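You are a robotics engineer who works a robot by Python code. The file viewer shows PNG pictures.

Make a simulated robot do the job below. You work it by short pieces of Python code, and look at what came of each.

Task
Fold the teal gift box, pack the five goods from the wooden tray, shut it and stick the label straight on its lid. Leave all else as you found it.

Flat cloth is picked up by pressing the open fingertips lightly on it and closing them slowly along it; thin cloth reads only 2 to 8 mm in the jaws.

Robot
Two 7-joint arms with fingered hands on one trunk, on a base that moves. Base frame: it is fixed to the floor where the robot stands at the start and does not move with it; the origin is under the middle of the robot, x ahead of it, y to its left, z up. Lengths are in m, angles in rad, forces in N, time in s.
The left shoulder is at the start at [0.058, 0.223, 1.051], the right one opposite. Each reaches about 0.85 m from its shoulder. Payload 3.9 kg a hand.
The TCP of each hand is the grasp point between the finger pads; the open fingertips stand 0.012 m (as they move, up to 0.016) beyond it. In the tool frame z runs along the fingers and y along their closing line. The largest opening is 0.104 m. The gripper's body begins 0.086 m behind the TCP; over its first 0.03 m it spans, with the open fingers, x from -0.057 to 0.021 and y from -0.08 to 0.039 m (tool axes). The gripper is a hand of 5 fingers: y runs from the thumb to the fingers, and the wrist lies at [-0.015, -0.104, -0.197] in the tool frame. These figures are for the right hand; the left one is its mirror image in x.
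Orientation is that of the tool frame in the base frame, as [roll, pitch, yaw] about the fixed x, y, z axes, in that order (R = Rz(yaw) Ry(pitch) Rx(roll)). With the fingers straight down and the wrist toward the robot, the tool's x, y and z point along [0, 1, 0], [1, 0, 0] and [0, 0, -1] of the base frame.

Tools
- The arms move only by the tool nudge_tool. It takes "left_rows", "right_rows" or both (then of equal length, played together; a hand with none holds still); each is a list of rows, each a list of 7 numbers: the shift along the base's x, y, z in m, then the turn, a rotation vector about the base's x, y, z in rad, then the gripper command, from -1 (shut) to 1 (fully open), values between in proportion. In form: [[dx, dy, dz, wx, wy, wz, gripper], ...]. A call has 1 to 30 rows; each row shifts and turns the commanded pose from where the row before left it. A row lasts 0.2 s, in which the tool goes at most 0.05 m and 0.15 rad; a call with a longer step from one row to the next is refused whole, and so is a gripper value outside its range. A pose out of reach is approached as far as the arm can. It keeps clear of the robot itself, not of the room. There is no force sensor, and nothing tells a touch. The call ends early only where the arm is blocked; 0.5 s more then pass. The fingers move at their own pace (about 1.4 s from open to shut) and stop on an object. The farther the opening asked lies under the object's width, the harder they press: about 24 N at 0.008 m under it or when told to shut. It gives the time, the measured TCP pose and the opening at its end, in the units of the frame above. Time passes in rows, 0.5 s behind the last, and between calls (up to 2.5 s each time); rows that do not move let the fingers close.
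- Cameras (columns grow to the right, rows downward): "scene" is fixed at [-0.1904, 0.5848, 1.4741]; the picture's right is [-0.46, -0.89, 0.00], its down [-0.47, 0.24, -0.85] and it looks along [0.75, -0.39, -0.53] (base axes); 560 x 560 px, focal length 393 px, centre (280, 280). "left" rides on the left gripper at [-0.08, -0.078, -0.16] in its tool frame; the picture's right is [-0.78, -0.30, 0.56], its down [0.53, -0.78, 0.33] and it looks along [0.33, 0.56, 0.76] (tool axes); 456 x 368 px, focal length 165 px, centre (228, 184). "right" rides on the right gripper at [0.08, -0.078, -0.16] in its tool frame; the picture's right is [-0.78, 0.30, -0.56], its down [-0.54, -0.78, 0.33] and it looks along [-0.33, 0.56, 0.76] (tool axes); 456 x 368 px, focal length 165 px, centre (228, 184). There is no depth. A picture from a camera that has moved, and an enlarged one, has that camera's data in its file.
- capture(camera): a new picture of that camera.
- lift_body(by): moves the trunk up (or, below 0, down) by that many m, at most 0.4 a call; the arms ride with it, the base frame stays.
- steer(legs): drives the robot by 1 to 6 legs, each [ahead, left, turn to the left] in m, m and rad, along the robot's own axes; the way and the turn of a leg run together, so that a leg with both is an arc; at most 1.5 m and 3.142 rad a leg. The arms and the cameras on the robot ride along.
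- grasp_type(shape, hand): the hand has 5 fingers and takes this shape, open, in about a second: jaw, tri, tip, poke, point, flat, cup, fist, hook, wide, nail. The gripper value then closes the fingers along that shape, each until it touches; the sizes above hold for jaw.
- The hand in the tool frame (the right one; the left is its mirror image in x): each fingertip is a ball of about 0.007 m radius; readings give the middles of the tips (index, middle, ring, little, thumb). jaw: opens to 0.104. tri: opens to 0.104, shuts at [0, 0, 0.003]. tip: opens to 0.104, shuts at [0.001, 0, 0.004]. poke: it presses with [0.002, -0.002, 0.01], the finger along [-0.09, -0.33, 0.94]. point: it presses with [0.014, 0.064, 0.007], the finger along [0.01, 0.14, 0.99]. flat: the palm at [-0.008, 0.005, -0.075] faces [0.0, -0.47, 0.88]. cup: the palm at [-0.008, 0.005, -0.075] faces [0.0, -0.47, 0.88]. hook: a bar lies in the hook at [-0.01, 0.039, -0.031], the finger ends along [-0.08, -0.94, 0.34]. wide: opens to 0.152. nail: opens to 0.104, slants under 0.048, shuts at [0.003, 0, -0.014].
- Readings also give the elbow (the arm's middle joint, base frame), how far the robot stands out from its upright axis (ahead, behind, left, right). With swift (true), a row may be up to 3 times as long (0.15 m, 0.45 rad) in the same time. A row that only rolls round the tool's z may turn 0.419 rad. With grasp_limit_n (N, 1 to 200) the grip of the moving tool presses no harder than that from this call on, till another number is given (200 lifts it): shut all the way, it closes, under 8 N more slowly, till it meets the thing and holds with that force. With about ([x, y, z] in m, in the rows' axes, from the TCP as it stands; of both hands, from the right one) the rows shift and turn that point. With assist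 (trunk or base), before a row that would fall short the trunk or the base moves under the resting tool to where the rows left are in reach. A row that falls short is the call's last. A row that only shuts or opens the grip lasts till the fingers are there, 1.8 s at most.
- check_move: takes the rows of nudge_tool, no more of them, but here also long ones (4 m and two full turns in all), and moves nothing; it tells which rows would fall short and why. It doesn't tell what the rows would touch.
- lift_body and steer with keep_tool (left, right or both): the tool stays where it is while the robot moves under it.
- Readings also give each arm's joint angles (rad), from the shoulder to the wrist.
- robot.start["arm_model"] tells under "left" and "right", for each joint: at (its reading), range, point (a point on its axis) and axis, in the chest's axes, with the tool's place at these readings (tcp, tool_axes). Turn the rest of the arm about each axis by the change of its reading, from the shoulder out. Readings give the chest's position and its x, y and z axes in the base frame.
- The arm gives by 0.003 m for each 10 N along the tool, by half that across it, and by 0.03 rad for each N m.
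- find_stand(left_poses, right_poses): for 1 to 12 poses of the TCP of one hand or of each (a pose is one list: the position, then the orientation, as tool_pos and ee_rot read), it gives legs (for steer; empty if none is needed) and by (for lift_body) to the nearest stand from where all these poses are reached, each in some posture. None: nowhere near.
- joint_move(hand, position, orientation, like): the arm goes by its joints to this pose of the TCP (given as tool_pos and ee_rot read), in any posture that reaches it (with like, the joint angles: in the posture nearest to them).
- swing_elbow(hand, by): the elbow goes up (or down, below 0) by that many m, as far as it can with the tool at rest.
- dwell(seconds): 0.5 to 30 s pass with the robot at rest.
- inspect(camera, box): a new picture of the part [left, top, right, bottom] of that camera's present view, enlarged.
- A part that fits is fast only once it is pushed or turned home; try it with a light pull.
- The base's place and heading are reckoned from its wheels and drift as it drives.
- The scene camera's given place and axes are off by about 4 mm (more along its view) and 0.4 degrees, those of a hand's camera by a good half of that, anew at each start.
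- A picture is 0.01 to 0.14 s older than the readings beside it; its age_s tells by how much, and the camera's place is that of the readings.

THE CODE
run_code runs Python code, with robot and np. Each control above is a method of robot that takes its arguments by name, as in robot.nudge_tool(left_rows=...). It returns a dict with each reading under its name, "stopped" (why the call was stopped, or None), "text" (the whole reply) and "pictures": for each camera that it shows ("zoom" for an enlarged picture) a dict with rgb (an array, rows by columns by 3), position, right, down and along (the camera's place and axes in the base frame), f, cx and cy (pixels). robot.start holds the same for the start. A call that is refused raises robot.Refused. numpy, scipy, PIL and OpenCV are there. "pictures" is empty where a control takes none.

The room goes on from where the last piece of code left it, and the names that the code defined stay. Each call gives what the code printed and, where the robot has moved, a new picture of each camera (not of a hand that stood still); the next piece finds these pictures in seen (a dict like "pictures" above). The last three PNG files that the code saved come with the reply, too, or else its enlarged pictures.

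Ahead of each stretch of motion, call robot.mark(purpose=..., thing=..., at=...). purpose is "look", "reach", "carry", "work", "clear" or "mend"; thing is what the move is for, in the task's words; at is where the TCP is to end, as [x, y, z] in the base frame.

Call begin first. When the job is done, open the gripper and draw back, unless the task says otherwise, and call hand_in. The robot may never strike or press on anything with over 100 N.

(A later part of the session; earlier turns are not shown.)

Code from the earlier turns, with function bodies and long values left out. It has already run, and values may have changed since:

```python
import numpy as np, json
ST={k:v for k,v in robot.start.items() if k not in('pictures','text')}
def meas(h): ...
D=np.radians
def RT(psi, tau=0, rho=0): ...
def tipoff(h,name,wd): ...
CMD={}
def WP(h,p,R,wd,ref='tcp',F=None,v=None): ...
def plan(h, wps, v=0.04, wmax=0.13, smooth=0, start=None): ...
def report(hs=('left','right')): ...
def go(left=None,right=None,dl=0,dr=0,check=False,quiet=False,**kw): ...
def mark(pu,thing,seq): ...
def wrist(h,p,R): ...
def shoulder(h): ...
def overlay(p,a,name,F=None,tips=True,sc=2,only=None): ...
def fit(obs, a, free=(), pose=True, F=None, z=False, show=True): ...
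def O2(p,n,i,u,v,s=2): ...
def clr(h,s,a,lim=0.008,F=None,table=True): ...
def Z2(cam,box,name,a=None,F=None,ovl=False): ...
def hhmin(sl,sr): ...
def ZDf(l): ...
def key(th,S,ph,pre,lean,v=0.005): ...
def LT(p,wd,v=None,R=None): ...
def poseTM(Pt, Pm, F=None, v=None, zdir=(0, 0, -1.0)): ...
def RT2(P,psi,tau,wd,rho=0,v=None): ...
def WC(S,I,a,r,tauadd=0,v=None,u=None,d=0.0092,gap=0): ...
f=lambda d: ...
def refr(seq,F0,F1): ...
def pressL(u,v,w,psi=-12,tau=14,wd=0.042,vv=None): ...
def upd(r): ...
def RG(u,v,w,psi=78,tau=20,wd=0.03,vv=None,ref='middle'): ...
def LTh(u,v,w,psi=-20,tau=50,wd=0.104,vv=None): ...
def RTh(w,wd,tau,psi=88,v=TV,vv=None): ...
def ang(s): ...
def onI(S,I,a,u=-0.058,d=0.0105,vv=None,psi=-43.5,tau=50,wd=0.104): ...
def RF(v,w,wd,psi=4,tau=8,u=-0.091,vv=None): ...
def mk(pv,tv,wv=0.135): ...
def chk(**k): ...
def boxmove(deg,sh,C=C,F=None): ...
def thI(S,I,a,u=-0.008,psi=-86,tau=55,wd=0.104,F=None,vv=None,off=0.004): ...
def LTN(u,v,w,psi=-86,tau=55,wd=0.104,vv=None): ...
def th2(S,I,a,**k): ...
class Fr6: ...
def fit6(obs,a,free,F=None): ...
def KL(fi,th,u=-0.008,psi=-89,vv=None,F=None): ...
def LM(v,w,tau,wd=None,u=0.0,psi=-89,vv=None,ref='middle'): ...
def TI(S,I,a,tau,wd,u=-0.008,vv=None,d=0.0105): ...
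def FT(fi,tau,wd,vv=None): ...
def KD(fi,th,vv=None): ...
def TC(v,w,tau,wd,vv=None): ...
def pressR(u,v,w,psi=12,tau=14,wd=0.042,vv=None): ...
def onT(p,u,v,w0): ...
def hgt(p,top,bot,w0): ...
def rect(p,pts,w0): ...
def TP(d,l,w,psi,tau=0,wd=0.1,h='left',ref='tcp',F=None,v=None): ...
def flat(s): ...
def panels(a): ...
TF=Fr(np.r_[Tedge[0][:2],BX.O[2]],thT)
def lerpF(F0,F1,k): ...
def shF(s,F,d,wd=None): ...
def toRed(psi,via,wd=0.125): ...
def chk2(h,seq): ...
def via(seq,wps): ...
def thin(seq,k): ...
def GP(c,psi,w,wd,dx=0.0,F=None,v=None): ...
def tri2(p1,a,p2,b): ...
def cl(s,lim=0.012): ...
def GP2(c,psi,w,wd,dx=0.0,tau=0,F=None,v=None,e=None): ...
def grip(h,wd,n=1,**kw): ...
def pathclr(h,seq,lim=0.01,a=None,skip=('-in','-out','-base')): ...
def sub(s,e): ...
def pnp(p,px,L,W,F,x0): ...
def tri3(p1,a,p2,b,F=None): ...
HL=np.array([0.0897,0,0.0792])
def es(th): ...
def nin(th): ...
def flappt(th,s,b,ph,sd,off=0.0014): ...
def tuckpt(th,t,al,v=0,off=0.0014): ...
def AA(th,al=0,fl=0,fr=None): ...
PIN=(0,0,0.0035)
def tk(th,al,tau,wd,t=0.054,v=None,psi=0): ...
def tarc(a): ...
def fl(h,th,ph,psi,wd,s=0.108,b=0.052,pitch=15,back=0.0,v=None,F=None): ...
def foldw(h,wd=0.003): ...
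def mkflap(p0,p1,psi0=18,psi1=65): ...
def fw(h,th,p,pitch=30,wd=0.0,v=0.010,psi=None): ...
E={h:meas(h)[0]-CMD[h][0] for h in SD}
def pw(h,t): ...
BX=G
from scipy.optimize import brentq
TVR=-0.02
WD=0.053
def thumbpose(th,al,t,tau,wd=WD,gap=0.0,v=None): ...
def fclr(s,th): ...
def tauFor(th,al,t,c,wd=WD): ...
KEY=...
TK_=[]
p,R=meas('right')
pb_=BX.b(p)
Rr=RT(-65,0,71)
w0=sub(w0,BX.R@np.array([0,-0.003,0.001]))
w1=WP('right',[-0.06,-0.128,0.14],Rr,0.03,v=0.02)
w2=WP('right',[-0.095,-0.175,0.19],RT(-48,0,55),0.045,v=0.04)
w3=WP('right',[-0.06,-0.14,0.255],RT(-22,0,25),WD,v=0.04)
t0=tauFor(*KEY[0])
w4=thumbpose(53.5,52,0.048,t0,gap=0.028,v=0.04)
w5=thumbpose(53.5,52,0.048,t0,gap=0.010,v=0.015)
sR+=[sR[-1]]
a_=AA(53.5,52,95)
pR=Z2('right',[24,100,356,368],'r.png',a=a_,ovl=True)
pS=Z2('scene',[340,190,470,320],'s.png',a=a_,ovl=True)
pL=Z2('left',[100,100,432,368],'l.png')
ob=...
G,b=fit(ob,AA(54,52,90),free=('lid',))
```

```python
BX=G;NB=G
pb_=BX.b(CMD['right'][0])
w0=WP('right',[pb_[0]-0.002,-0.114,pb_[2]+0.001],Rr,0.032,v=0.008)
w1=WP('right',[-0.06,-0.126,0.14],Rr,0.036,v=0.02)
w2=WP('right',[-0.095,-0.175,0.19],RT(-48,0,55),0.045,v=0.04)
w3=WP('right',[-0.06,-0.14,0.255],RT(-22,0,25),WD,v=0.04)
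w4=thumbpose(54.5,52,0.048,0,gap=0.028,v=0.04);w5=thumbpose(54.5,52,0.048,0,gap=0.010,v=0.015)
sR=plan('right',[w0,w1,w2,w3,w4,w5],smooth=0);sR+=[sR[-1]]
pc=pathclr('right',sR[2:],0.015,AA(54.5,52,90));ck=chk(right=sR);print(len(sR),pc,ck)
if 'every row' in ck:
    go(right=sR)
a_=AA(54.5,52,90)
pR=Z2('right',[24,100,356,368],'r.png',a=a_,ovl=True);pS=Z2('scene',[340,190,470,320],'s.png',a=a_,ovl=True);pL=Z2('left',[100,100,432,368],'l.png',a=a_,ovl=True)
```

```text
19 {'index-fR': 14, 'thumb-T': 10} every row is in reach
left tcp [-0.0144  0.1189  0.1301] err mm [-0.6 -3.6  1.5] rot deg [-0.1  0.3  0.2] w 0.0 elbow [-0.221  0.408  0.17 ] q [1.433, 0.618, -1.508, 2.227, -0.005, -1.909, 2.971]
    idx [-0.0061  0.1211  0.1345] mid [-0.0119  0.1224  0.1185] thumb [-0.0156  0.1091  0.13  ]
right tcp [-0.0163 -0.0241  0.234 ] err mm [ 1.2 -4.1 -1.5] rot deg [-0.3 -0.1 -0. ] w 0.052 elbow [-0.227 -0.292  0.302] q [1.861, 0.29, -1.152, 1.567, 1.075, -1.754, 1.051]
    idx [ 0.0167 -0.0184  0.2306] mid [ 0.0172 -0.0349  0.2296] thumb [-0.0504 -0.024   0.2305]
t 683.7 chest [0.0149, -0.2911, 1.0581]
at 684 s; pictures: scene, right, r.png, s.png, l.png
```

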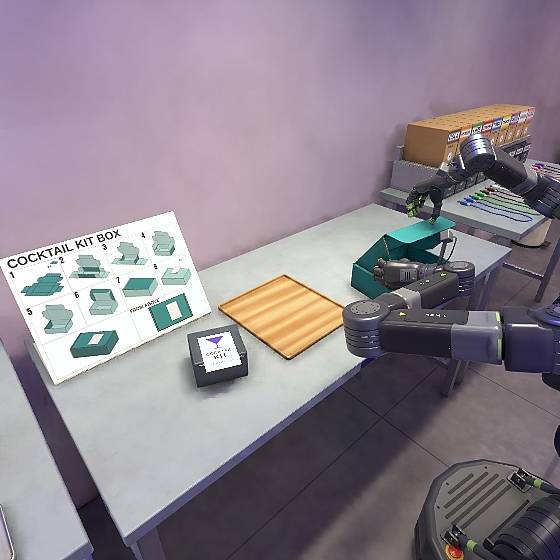

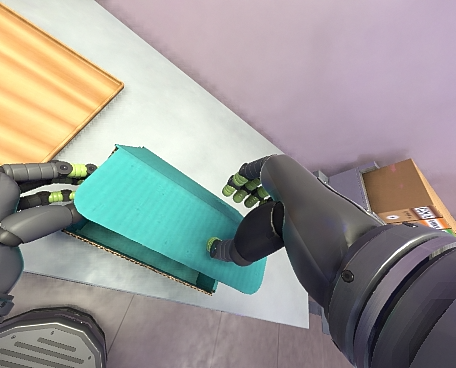

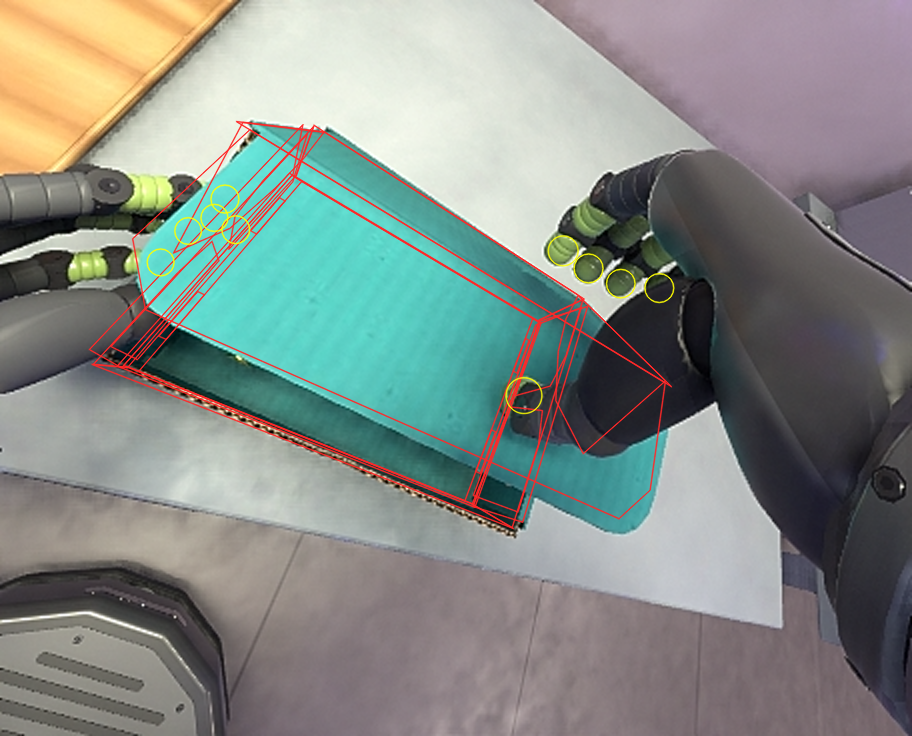

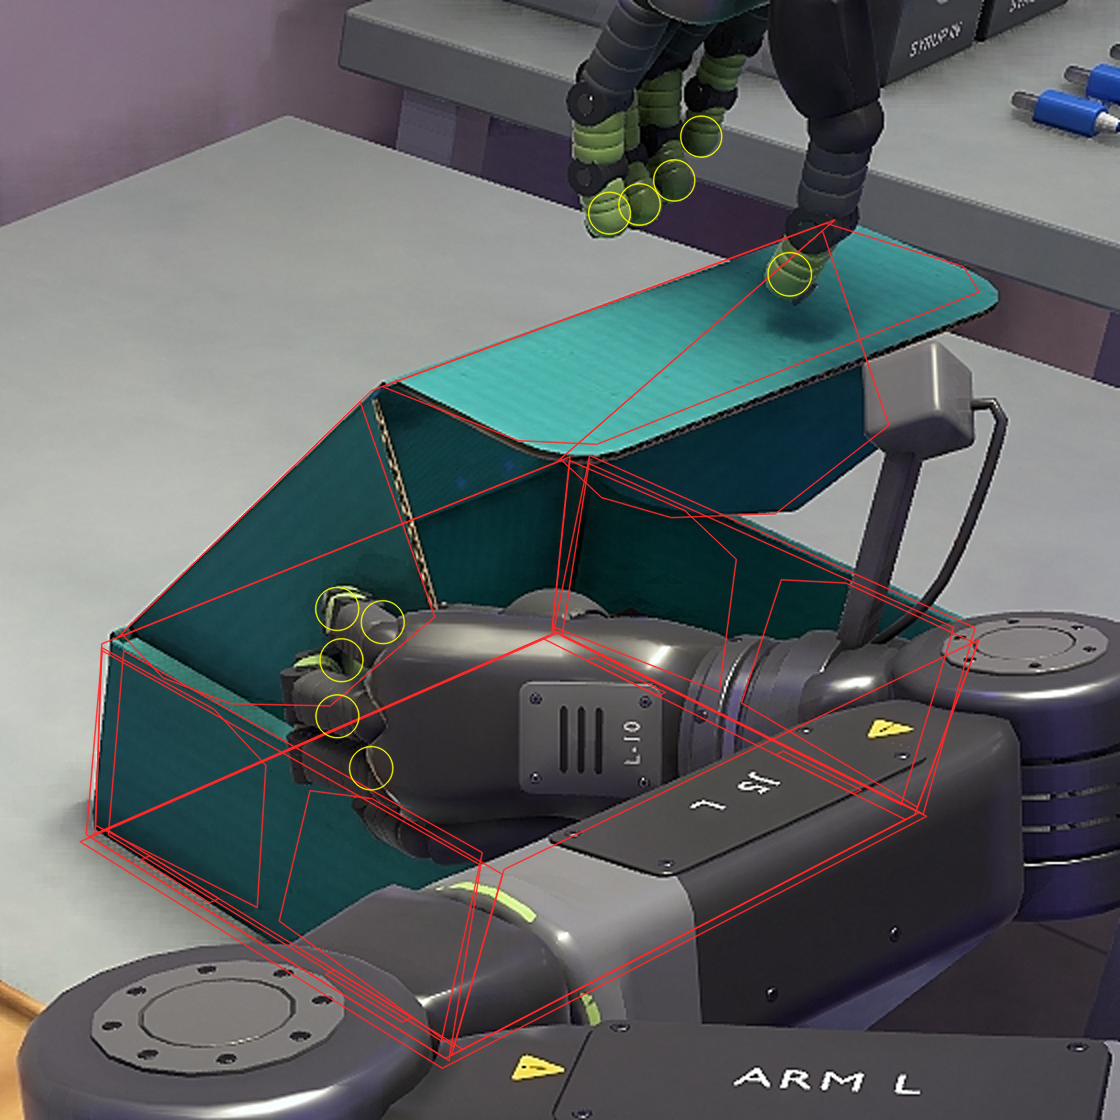

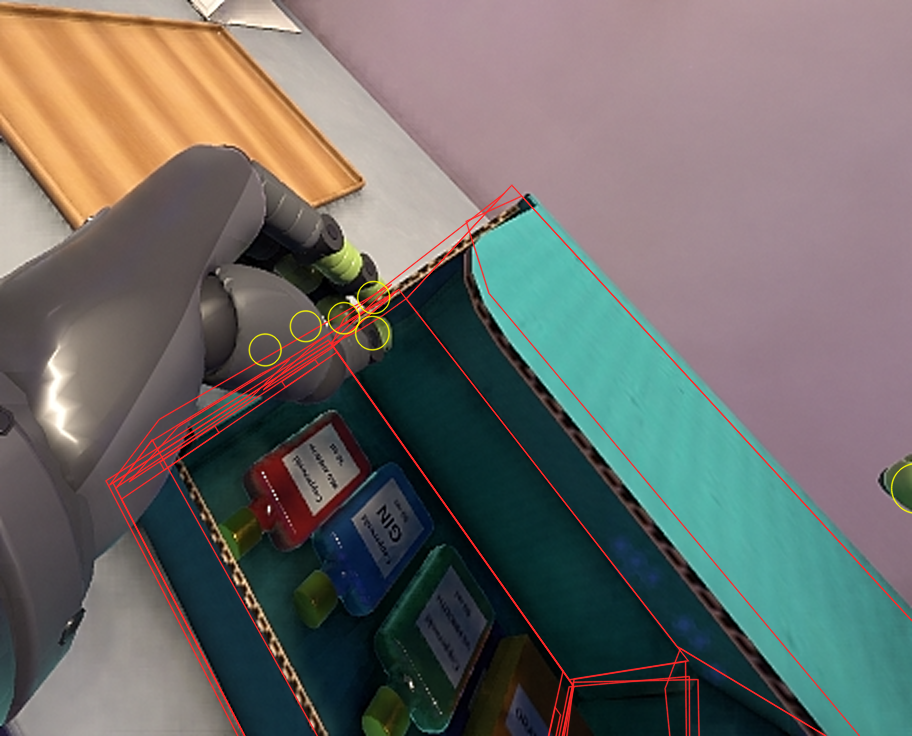

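```python
ob=[O2(pL,'lid',0,690,655),O2(pL,'lid',2,527,203),O2(pR,'lid',2,252,127),O2(pR,'F',3,516,531),O2(pR,'F',2,103,356),O2(pS,'lid',2,385,390),O2(pS,'out',2,95,826),O2(pS,'lid',1,131,634)]
G,b=fit(ob,AA(54,53,90),free=('lid',))
pD=Z2('scene',[178,318,258,398],'d.png');pE=Z2('left',[25,0,145,97],'e.png');pC=Z2('scene',[30,280,210,390],'c.png')
```

```text
shift [ 0.001  -0.0057  0.    ] turn -0.85 heading 8.45 {'lid': np.float64(41.2)} res mm [-2.   2.6 -2.1 -1.4  0.3  1.1  1.2  0.3  1.8  3.  -1.6 -0.7 -2.6  2.  -1.6 -2.1]
at 684 s; pictures: d.png, e.png, c.png
```

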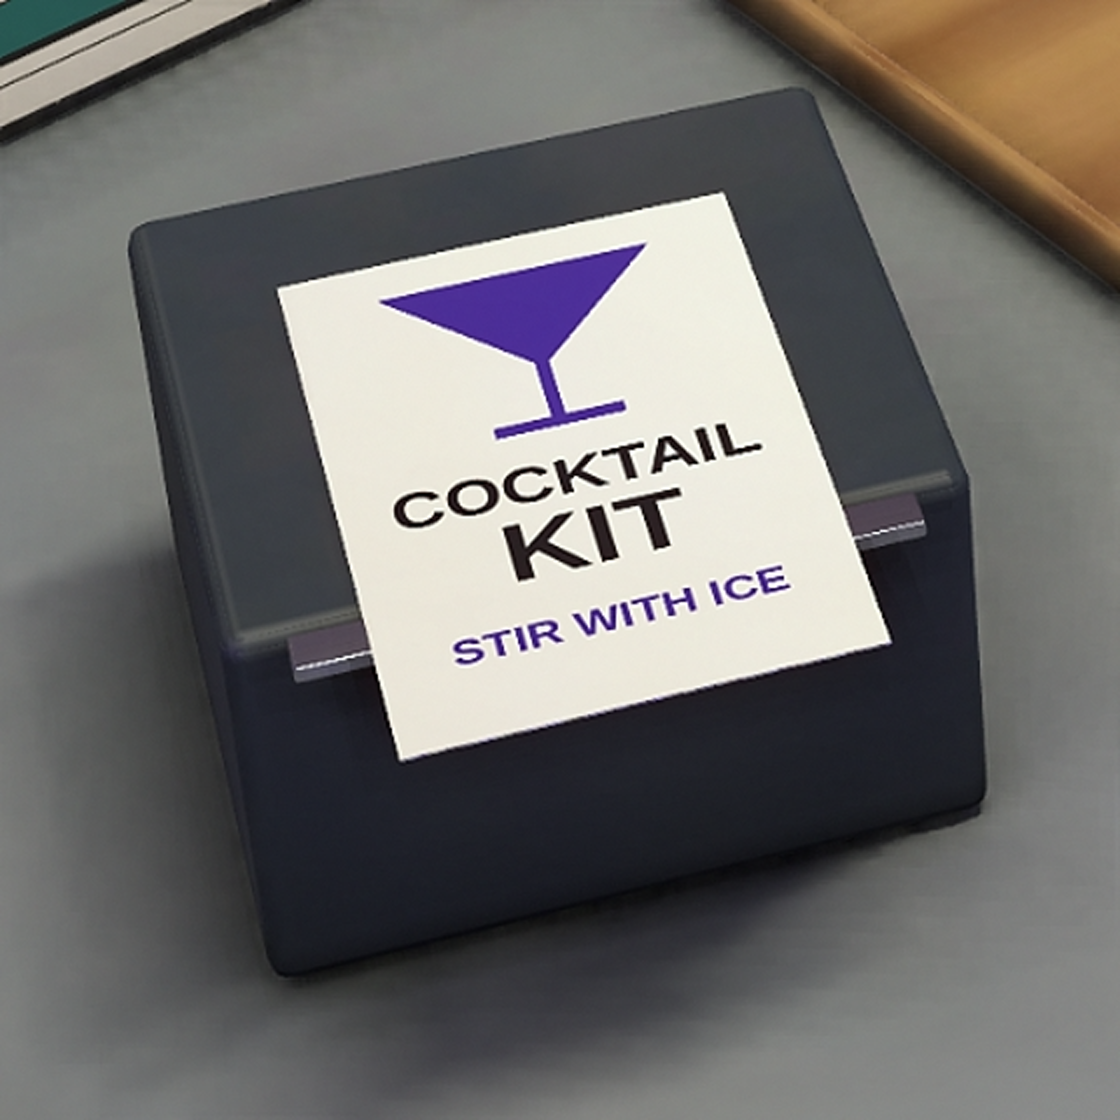

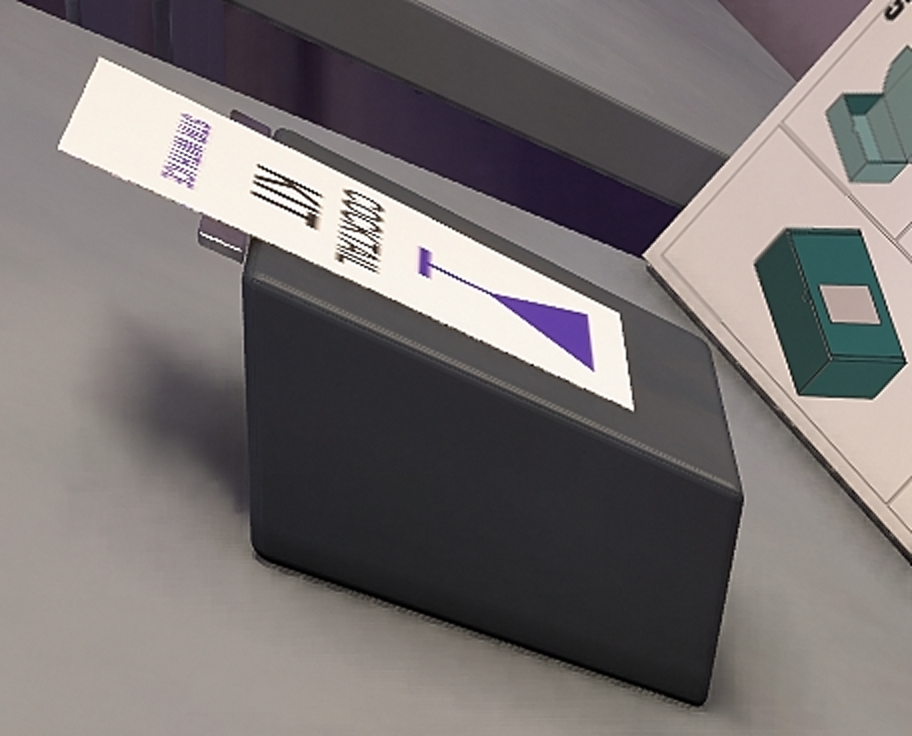

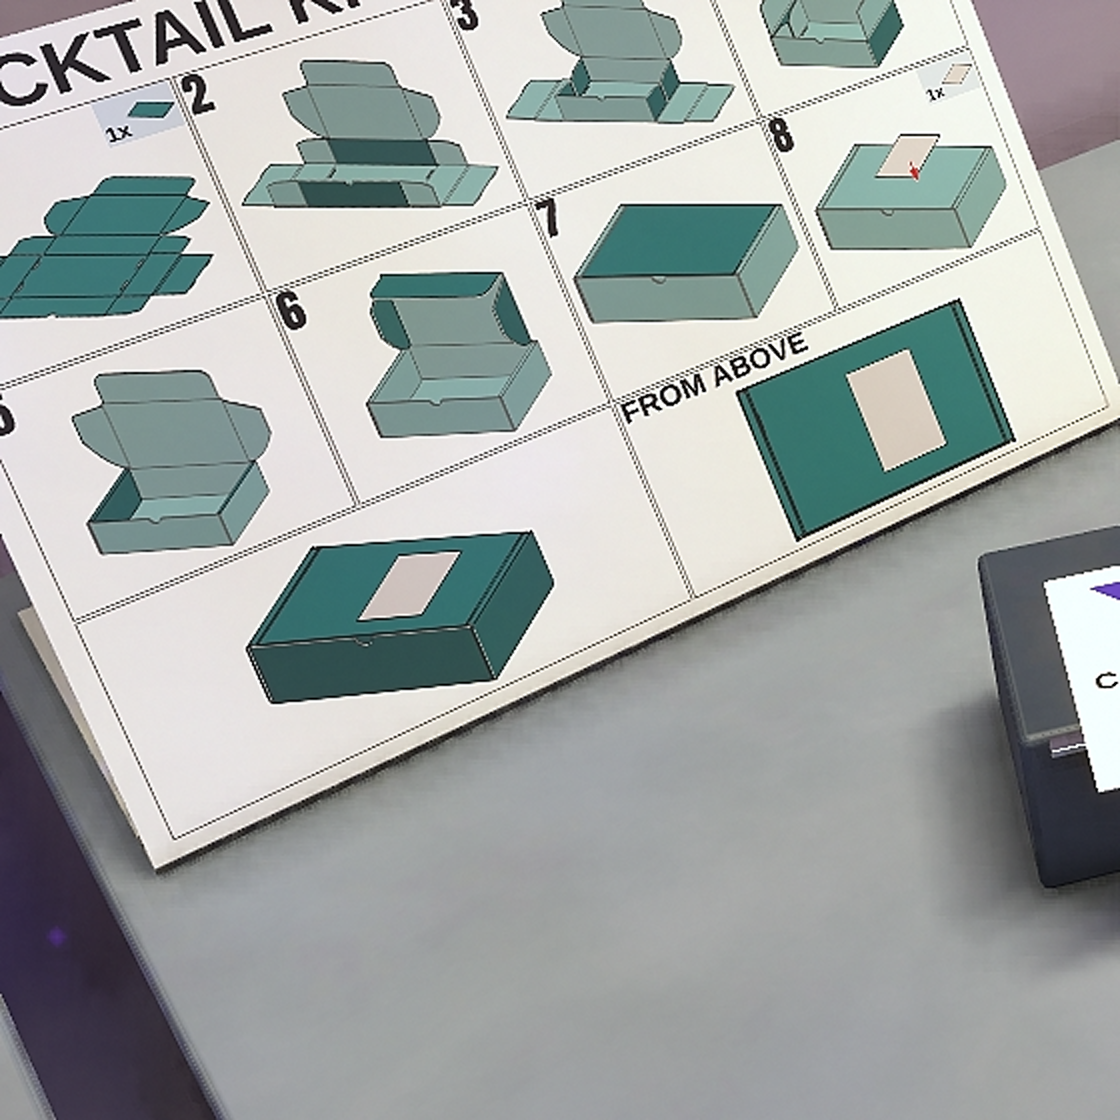

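```python
BX=G;NB=G
LC=[]
for nme,a,b_ in [('FL',(99,57),(399,761)),('FR',(58,149),(891,643)),('BR',(635,411),(724,192)),('BL',(619,308),(277,288))]:
    x,e_=tri2(pE,a,pD,b_);LC.append(x);print(nme,np.round(x,4),np.round(e_*1e3,1))
LC=np.array(LC);print('len',np.linalg.norm(LC[2]-LC[1]),np.linalg.norm(LC[3]-LC[0]),'wid',np.linalg.norm(LC[0]-LC[1]),np.linalg.norm(LC[2]-LC[3]),'head',np.degrees(np.arctan2(*(LC[2]+LC[3]-LC[0]-LC[1])[[1,0]])))
for nme,a,b_ in [('top FR',(247,277),(962,478)),('top BR',(741,497),(810,92)),('bot FR',(256,553),(982,805)),('lip R',(199,236),(923,521))]:
    x,e_=tri2(pE,a,pD,b_);print(nme,np.round(x,4),np.round(e_*1e3,1))
```

```text
FL [0.1585 0.624  0.0744] [-3.7  0.  -3.4]
FR [0.1288 0.5547 0.0749] [-3.8 -0.1 -3.3]
BR [0.2324 0.5105 0.0757] [-2.8  0.3 -3.1]
BL [0.2621 0.5803 0.0767] [-3.4  0.4 -3.9]
len 0.11268506365524573 0.11250178252867363 wid 0.07547270554729693 0.07581097286526832 head -22.993377786353808
top FR [0.1506 0.5231 0.073 ] [-2.7 -0.  -2.4]
top BR [0.248  0.4812 0.0729] [-2.9  0.3 -3.3]
bot FR [0.1512 0.5241 0.0028] [-4.1 -0.3 -3.2]
lip R [0.146  0.5345 0.0742] [-2.8 -0.  -2.5]
at 684 s; pictures: none, as the robot has not moved
```

```python
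E['right']=meas('right')[0]-CMD['right'][0]
s=sub(thumbpose(53.8,55,0.049,0,v=0.008),E['right'])
sR=plan('right',[s]);sR+=[sR[-1]]
pb_=BX.b(CMD['left'][0]);Rl=RT(65,0,-71)
l0=WP('left',[pb_[0]-0.001,pb_[1]+0.001,pb_[2]+0.002],Rl,0.028,v=0.01)
l1=WP('left',[-0.062,0.135,0.138],Rl,0.034,v=0.02)
l2=WP('left',[-0.105,0.19,0.15],RT(48,12,-55),0.036,v=0.04)
l3=WP('left',[-0.115,0.33,0.15],RT(15,42,-22),0.036,v=0.045)
LH=-23.0;lax=np.array([np.cos(D(LH)),np.sin(D(LH)),0]);LF=(LC[0]+LC[1])/2+np.array([-0.001,0,-0.001])
def lab(dist,w,tau,wd,v=None,dv=0): return WP('left',LF+dist*lax+[0,0,w]+dv*np.array([-lax[1],lax[0],0]),RT(LH,tau),wd,PIN,F=TF,v=v)
l4=lab(-0.07,0.035,60,0.036,v=0.045);l5=lab(-0.02,0.003,64,0.036,v=0.03);l6=lab(0.011,0,64,0.036,v=0.02)
sL=plan('left',[l0,l1,l2,l3]);sL2=plan('left',[l4,l5,l6],start=sL[-1])
print(len(sL),pathclr('left',sL[2:],0.015,AA(53.8,55,90)),chk2('left',sL+sL2))
go(right=sR)
```

```text
13 {'thumb-fL': 3} left hand would fall short: row 6, 7, 8, 9, 10, 11, 12, 13, 14, 15, 16, 17, 18, 19, 20, 21 (row 6: joint 4, 6 at its end (1 is at the shoulder); short by 0.004 m and 0.01
left tcp [-0.0173  0.1245  0.13  ] err mm [-0.5 -3.5  1.4] rot deg [-0.1  0.3  0.2] w 0.0 elbow [-0.228  0.411  0.17 ] q [1.433, 0.618, -1.508, 2.227, -0.005, -1.909, 2.971]
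    idx [-0.009   0.1267  0.1344] mid [-0.0148  0.1279  0.1184] thumb [-0.0184  0.1147  0.1299]
right tcp [-0.0219 -0.0187  0.2221] err mm [ 0.5 -2.8 -0.6] rot deg [-0.3 -0.1 -0. ] w 0.0522 elbow [-0.226 -0.291  0.294] q [1.847, 0.307, -1.175, 1.606, 1.073, -1.744, 1.091]
    idx [ 0.0111 -0.0129  0.2187] mid [ 0.0116 -0.0294  0.2177] thumb [-0.056  -0.0185  0.2186]
t 684.5 chest [0.0146, -0.291, 1.0585]
at 685 s; pictures: scene, right
```

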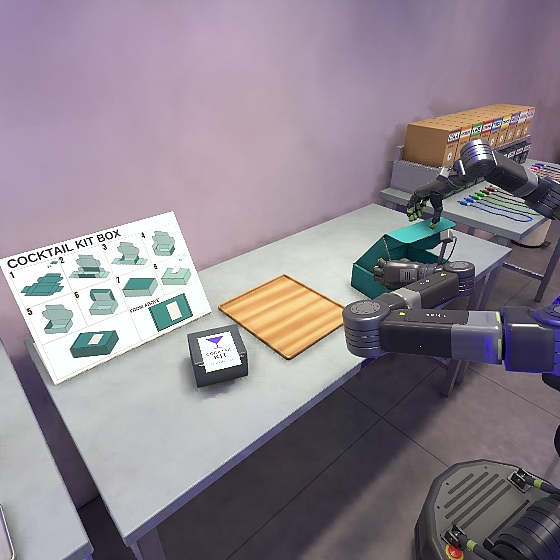

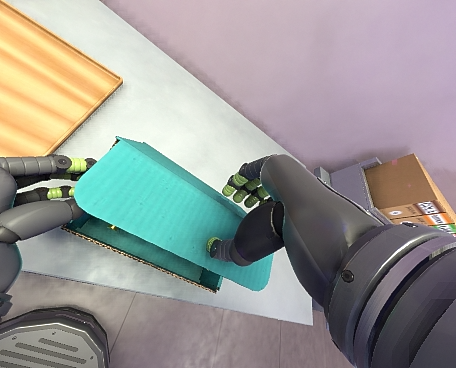

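```python
l0=WP('left',[pb_[0]-0.001,0.124,pb_[2]+0.002],Rl,0.028,v=0.01)
l1=WP('left',[-0.056,0.124,0.136],RT(62,0,-70),0.030,v=0.018)
l15=WP('left',[-0.068,0.155,0.142],RT(48,0,-68),0.030,v=0.03)
l2=WP('left',[-0.06,0.23,0.155],RT(28,10,-55),0.036,v=0.04)
l3=WP('left',[-0.06,0.36,0.15],RT(5,38,-22),0.036,v=0.045)
sL=plan('left',[l0,l1,l15,l2,l3]);sL2=plan('left',[l4,l5,l6],start=sL[-1])
print(len(sL),pathclr('left',sL[3:],0.015,AA(53.8,55,90)),chk(left=sL),'|',chk2('left',sL+sL2))
print([round(np.linalg.norm(wrist('left',s[0],s[1])-shoulder('left')),2) for s in sL+sL2])
```

```text
14 {'index-fL': 12} every row is in reach | every row is in reach
[np.float64(0.31), np.float64(0.31), np.float64(0.3), np.float64(0.28), np.float64(0.26), np.float64(0.24), np.float64(0.24), np.float64(0.25), np.float64(0.26), np.float64(0.26), np.float64(0.26), np.float64(0.26), np.float64(0.27), np.float64(0.27), np.float64(0.29), np.float64(0.32), np.float64(0.35), np.float64(0.38), np.float64(0.42), np.float64(0.47), np.float64(0.51), np.float64(0.54), np.float64(0.55), np.float64(0.55), np.float64(0.56)]
at 685 s; pictures: scene
```

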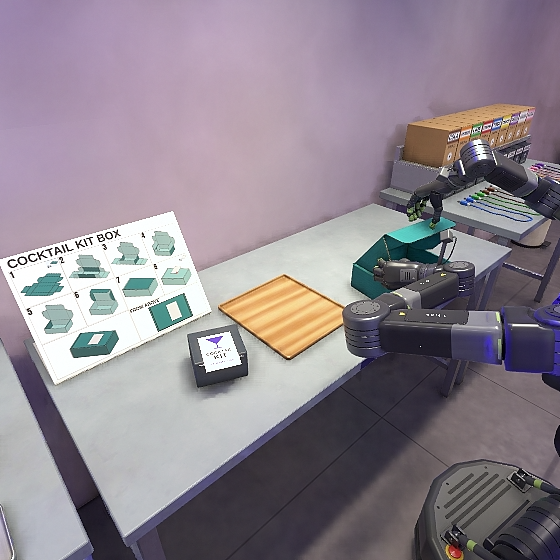

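```python
mark('clear','left side flap',sL)
grip('left',0.028,grasp_limit_n=200);print(ST['left_width'])
sL=plan('left',[l0,l1,l15,l2,l3])
if ST['left_width']>0.012: go(left=sL)
a_=AA(53.8,55,90)
pR=Z2('right',[24,100,356,368],'r.png',a=a_,ovl=True);pS=Z2('scene',[340,190,470,320],'s.png',a=a_,ovl=True)
```

```text
0.0285
left tcp [-0.059   0.3569  0.1492] err mm [ 1.  -3.1 -0.8] rot deg [0.  0.2 0.1] w 0.0359 elbow [-0.496  0.58   0.267] q [1.251, 1.677, -1.19, 2.379, 0.201, -0.764, 1.866]
    idx [-0.0372  0.3577  0.1625] mid [-0.0377  0.3742  0.1563] thumb [-0.0766  0.3486  0.1317]
right tcp [-0.0217 -0.0183  0.2222] err mm [ 0.7 -2.4 -0.5] rot deg [-0.3 -0.  -0. ] w 0.0527 elbow [-0.225 -0.291  0.292] q [1.85, 0.307, -1.173, 1.6, 1.075, -1.745, 1.087]
    idx [ 0.0113 -0.0125  0.2188] mid [ 0.0118 -0.029   0.2178] thumb [-0.0558 -0.0181  0.2188]
t 689.1 chest [0.0137, -0.2893, 1.058]
at 689 s; pictures: scene, left, r.png, s.png
```

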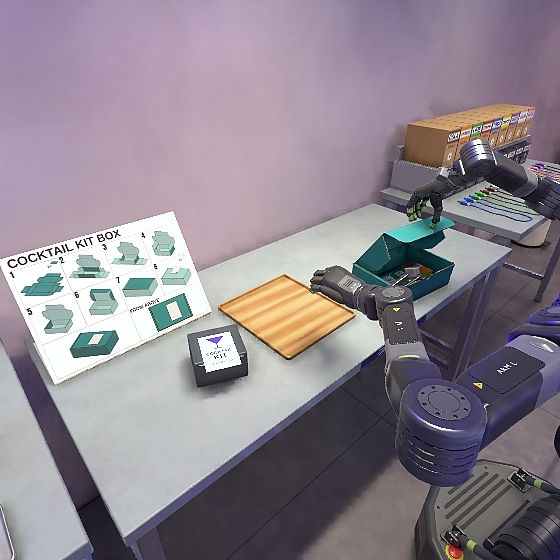

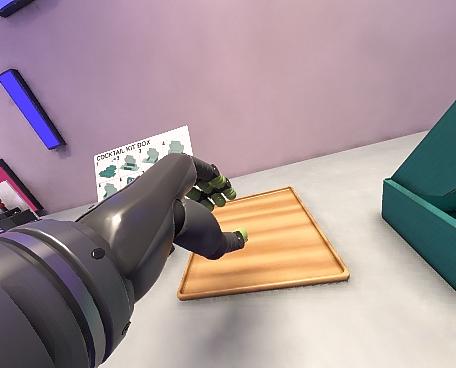

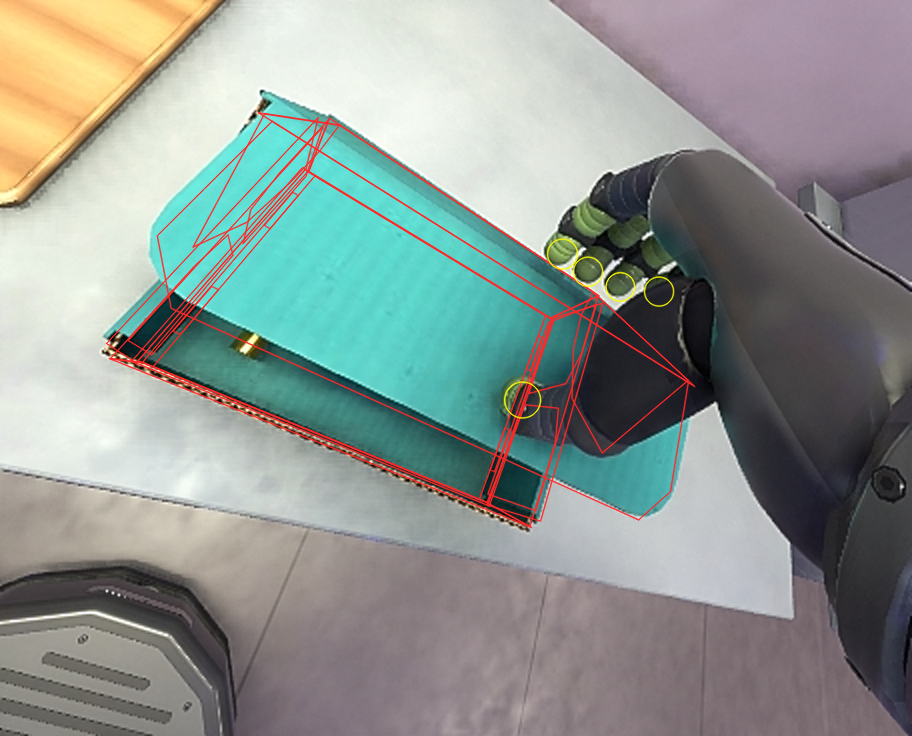

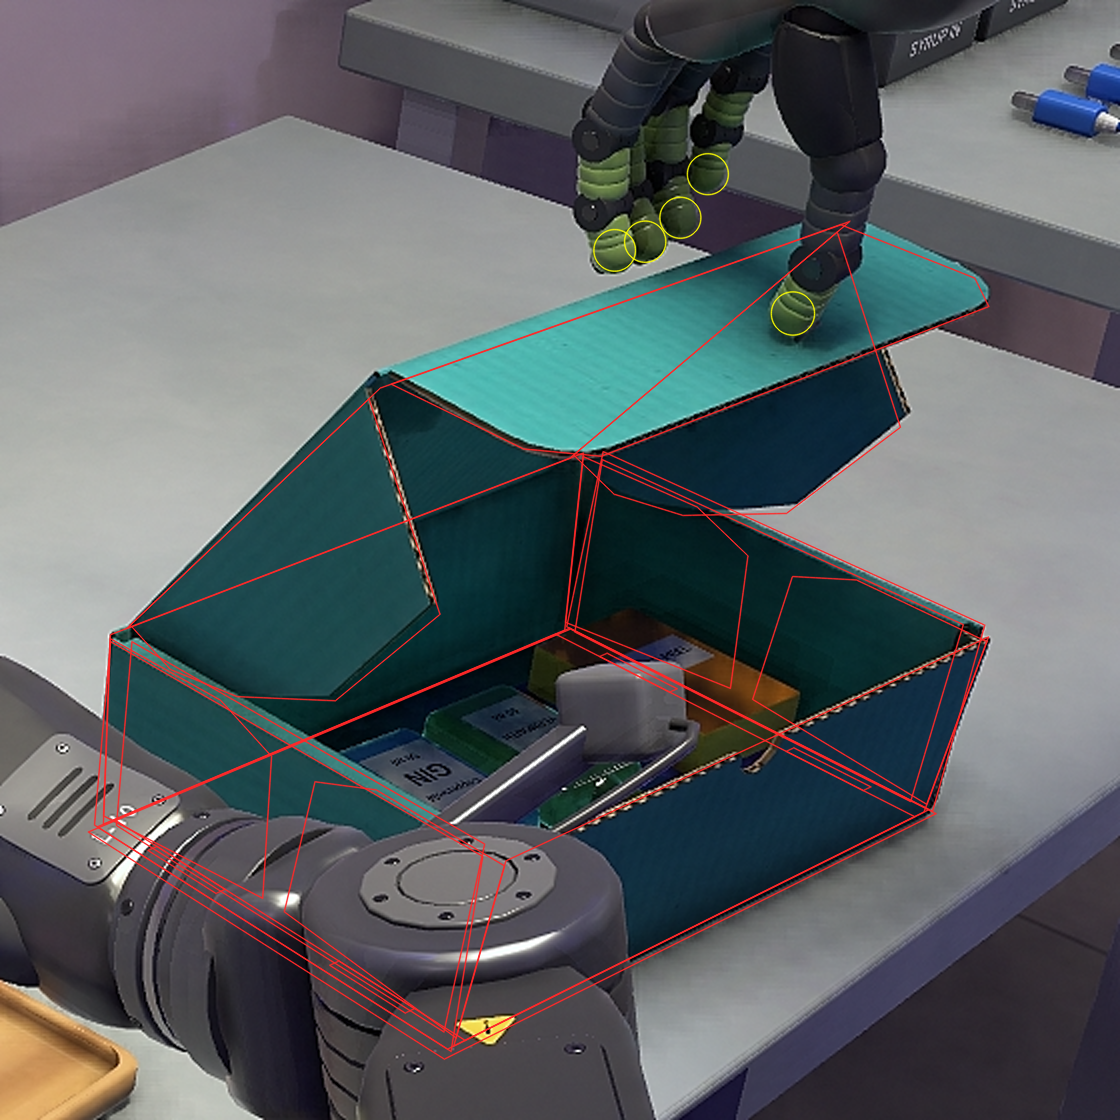

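```python
ob=[O2(pR,'lid',2,266,98),O2(pR,'F',3,531,525),O2(pR,'F',2,104,350),O2(pS,'lid',2,379,378),O2(pS,'lid',1,131,627),O2(pS,'F',3,988,641),O2(pS,'out',0,935,812)]
G,b=fit(ob,AA(55,56,90),free=('lid',));BX=G;NB=G
E['right']=meas('right')[0]-CMD['right'][0]
p,R=meas('right');q=BX.b(p+R@np.array(ST['right_fingertips'][4]));th=95-b['lid'];d=q-HL-0.162*es(th);print('thumb t',np.hypot(d[0],d[2]),q)
TVR=q[1]
KEY=[(51,63,0.051,0.007),(46,72,0.050,0.004),(41,82,0.048,0.002),(36,93,0.046,0.001),(32.5,101,0.045,0.0)]
W_=[sub(thumbpose(th,al,t,tauFor(th,al,t,c),v=0.010),E['right']) for th,al,t,c in KEY]
print([round(tauFor(*k),1) for k in KEY])
sR=plan('right',W_);sR+=[sR[-1]]
mark('work','lid and its tuck flap',[thumbpose(19,103,0.042,34)])
go(right=sR)
a_=AA(32.5,101,90)
pR=Z2('right',[24,100,356,368],'r.png',a=a_,ovl=True);pS=Z2('scene',[345,205,465,325],'s.png',a=a_,ovl=True)
```

```text
shift [0.0003 0.0004 0.    ] turn -0.3 heading 8.15 {'lid': np.float64(39.9)} res mm [-0.6  1.4 -0.9  1.5  2.1  2.5 -2.7 -0.1 -2.2 -0.  -0.2 -1.2  0.   0.9]
thumb t 0.053399201794675596 [-0.05599099 -0.01885272  0.21878533]
[9.1, 15.0, 19.4, 23.3, 24.6]
left tcp [-0.0615  0.3557  0.1517] err mm [ 0.7 -3.5  1.7] rot deg [-0.1  0.1  0.3] w 0.0359 elbow [-0.5    0.577  0.267] q [1.251, 1.676, -1.19, 2.377, 0.202, -0.763, 1.866]
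    idx [-0.0397  0.3567  0.1651] mid [-0.0404  0.3732  0.1588] thumb [-0.0789  0.3472  0.1342]
right tcp [-0.0451 -0.0178  0.1484] err mm [-1.7 -1.3  3.6] rot deg [-0.1 -0.3  0.1] w 0.0513 elbow [-0.237 -0.335  0.235] q [1.674, 0.442, -1.391, 2.096, 0.511, -1.663, 1.438]
    idx [-0.0142 -0.0122  0.1579] mid [-0.014  -0.0291  0.1585] thumb [-0.0746 -0.0177  0.131 ]
t 691.7 chest [0.0128, -0.2886, 1.0579]
at 692 s; pictures: scene, right, r.png, s.png
```

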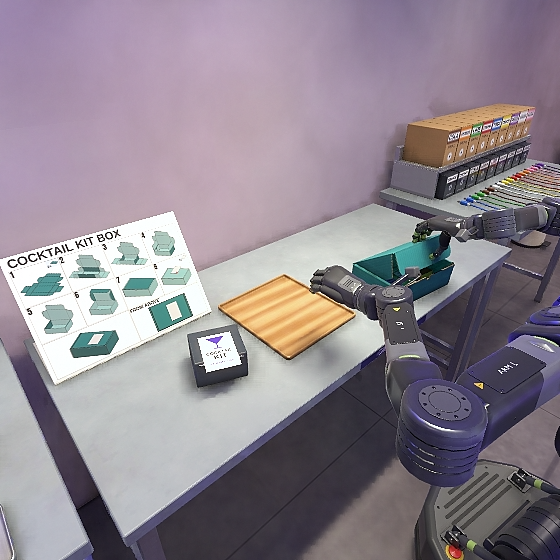

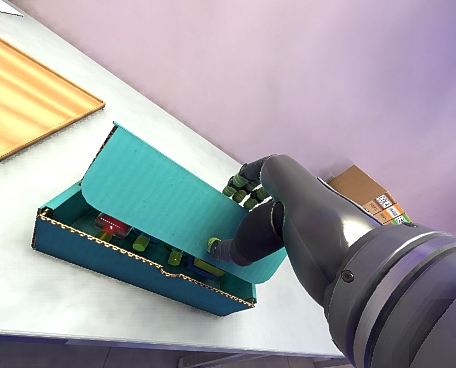

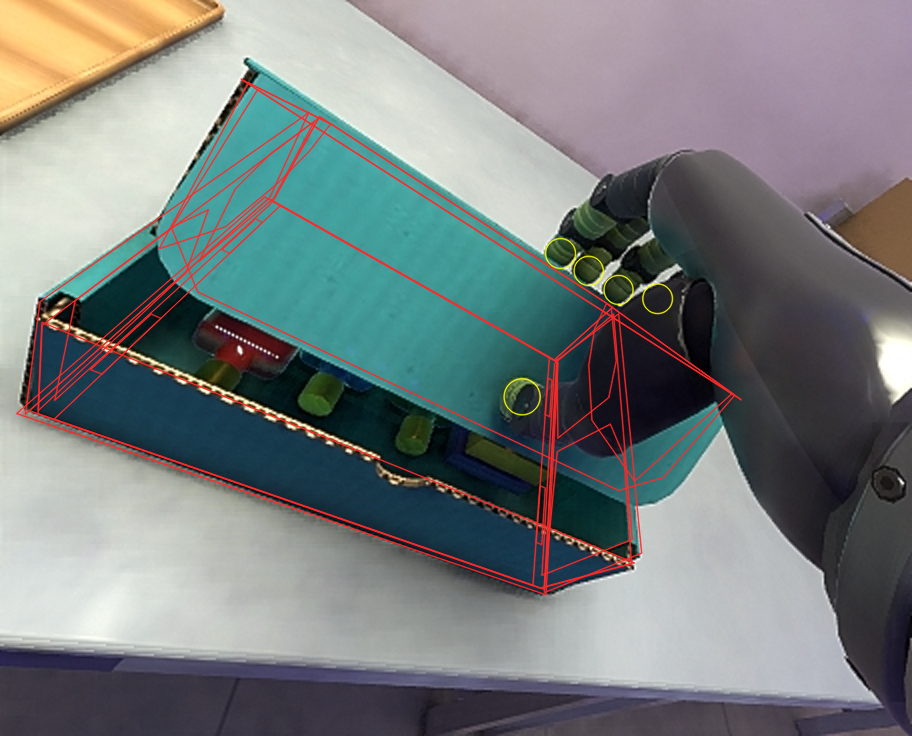

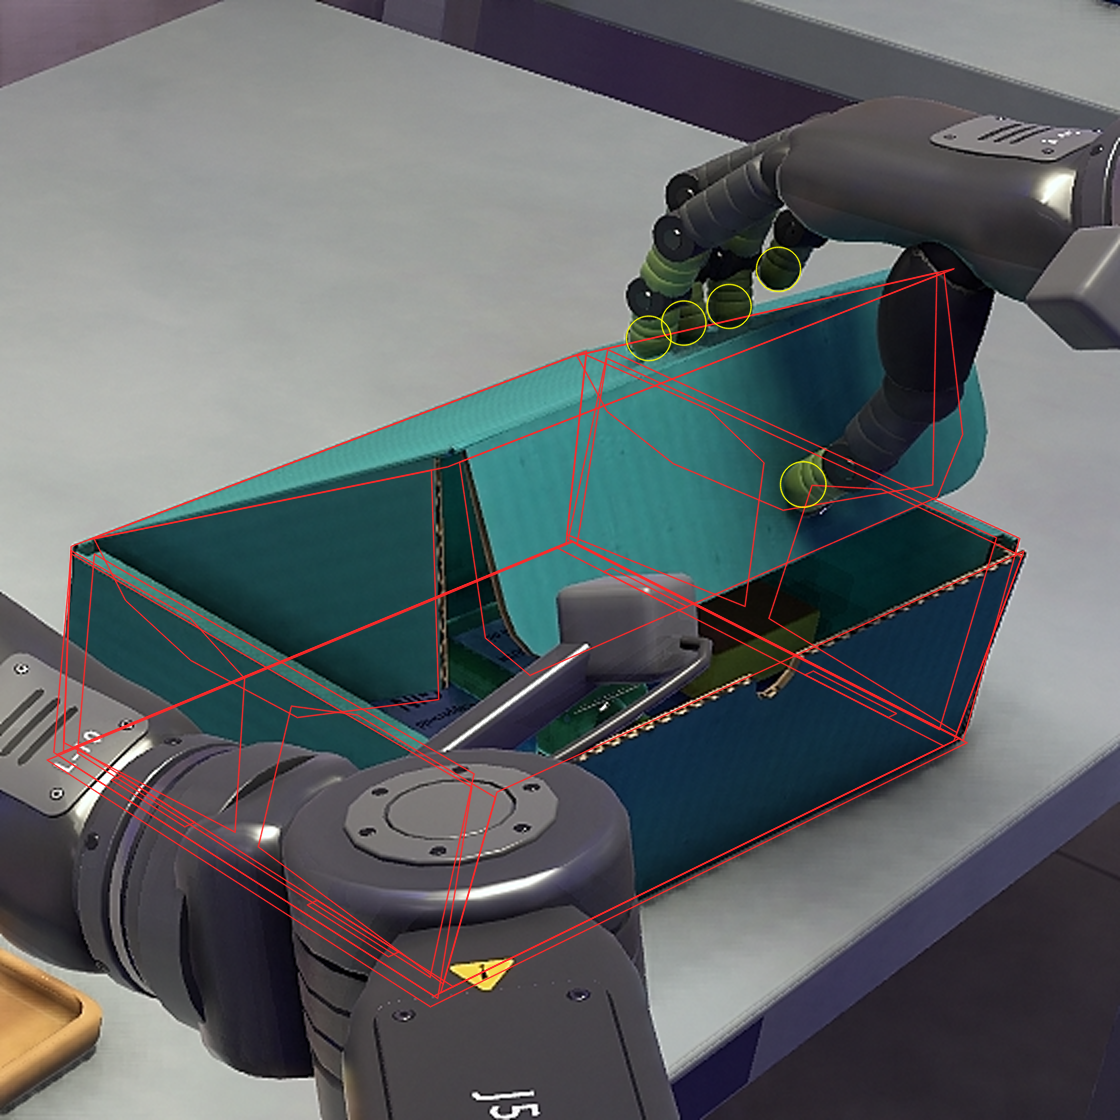

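```python
ob=[O2(pR,'lid',2,250,70),O2(pS,'lid',2,452,458),O2(pS,'T',2,512,625),O2(pS,'T',5,984,430),O2(pR,'T',2,158,243)]
G,b=fit(ob,AA(33,96,90),free=('lid','T'),pose=False);th=95-b['lid'];al=b['T']
print(th,al,np.round(tuckpt(th,0.072,al,off=0.0028),4))
p,R=meas('right');T_=np.array(ST['right_fingertips']);q=BX.b(p+R@T_[4]);d=q-HL-0.162*es(th);print('thumb t',np.hypot(d[0],d[2]),T_[4],'finger clr',[round(-((BX.b(p+R@t)-HL)@nin(th))-0.0098,4) for t in T_[:3]],round((BX.b(p+R@T_[1])-HL)@es(th),3))
```

```text
shift [-0. -0.  0.] turn 0.0 heading 8.15 {'lid': np.float64(61.9), 'T': np.float64(90.9)} res mm [-1.8  1.2 -1.9  0.7 -0.8  1.9  1.2 -1.  -0.6 -4.1]
33.126736547667164 90.92921749764328 [-0.0867  0.      0.1083]
thumb t 0.04657340914467168 [ 0.0002 -0.0341  0.0034] finger clr [np.float64(-0.0007), np.float64(-0.0001), np.float64(0.0002)] 0.13
at 692 s; pictures: none, as the robot has not moved
```

```python
def tf(th,al,t,sf,c=0.0,v=0.008):
    Pt=tuckpt(th,t,al,TVR,off=0.0098);Pf=HL+sf*es(th)-(0.0098+c)*nin(th);d=(Pf-Pt)[[0,2]]
    L=np.hypot(*d);wd=np.sqrt(L**2-0.0015**2)-0.0145;tau=np.degrees(np.arctan2(d[1],d[0]))+np.degrees(0.0015/L)
    return thumbpose(th,al,t,tau,wd,v=v),tau,wd
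for k in [(32.5,101,0.045,0.127),(31,108,0.044,0.126),(30,111,0.044,0.125)]: print(k,np.round(tf(*k)[1:],4))
E['right']=BX.R@np.array([-0.001,-0.002,0.002])
s=sub(tf(31,110,0.044,0.126)[0],E['right'])
sR=plan('right',[s]);sR+=[sR[-1]]*4
go(right=sR,quiet=True);report(('right',));print(ST['right_fingertips'])
a_=AA(31,104,90)
pR=Z2('right',[24,100,356,368],'r.png',a=a_,ovl=True);pS=Z2('scene',[345,205,465,325],'s.png',a=a_,ovl=True)
```

```text
(32.5, 101, 0.045, 0.127) [25.9605  0.0519]
(31, 108, 0.044, 0.126) [30.2363  0.0487]
(30, 111, 0.044, 0.125) [32.1927  0.0478]
right tcp [-0.0425 -0.0201  0.1413] err mm [-1.8 -3.2  3.5] rot deg [-0.2 -0.2 -0.1] w 0.0483 elbow [-0.24  -0.333  0.226] q [1.651, 0.452, -1.475, 2.142, 0.333, -1.658, 1.504]
    idx [-0.014  -0.0138  0.1544] mid [-0.0144 -0.0305  0.1543] thumb [-0.0697 -0.0199  0.1205]
t 693.1 chest [0.0128, -0.2886, 1.058]
[[0.0063, 0.0311, 0.0037], [-0.0104, 0.0307, 0.0037], [-0.0279, 0.0293, 0.0006], [-0.042, 0.0282, -0.0114], [0.0002, -0.0341, 0.0034]]
at 693 s; pictures: scene, right, r.png, s.png
```

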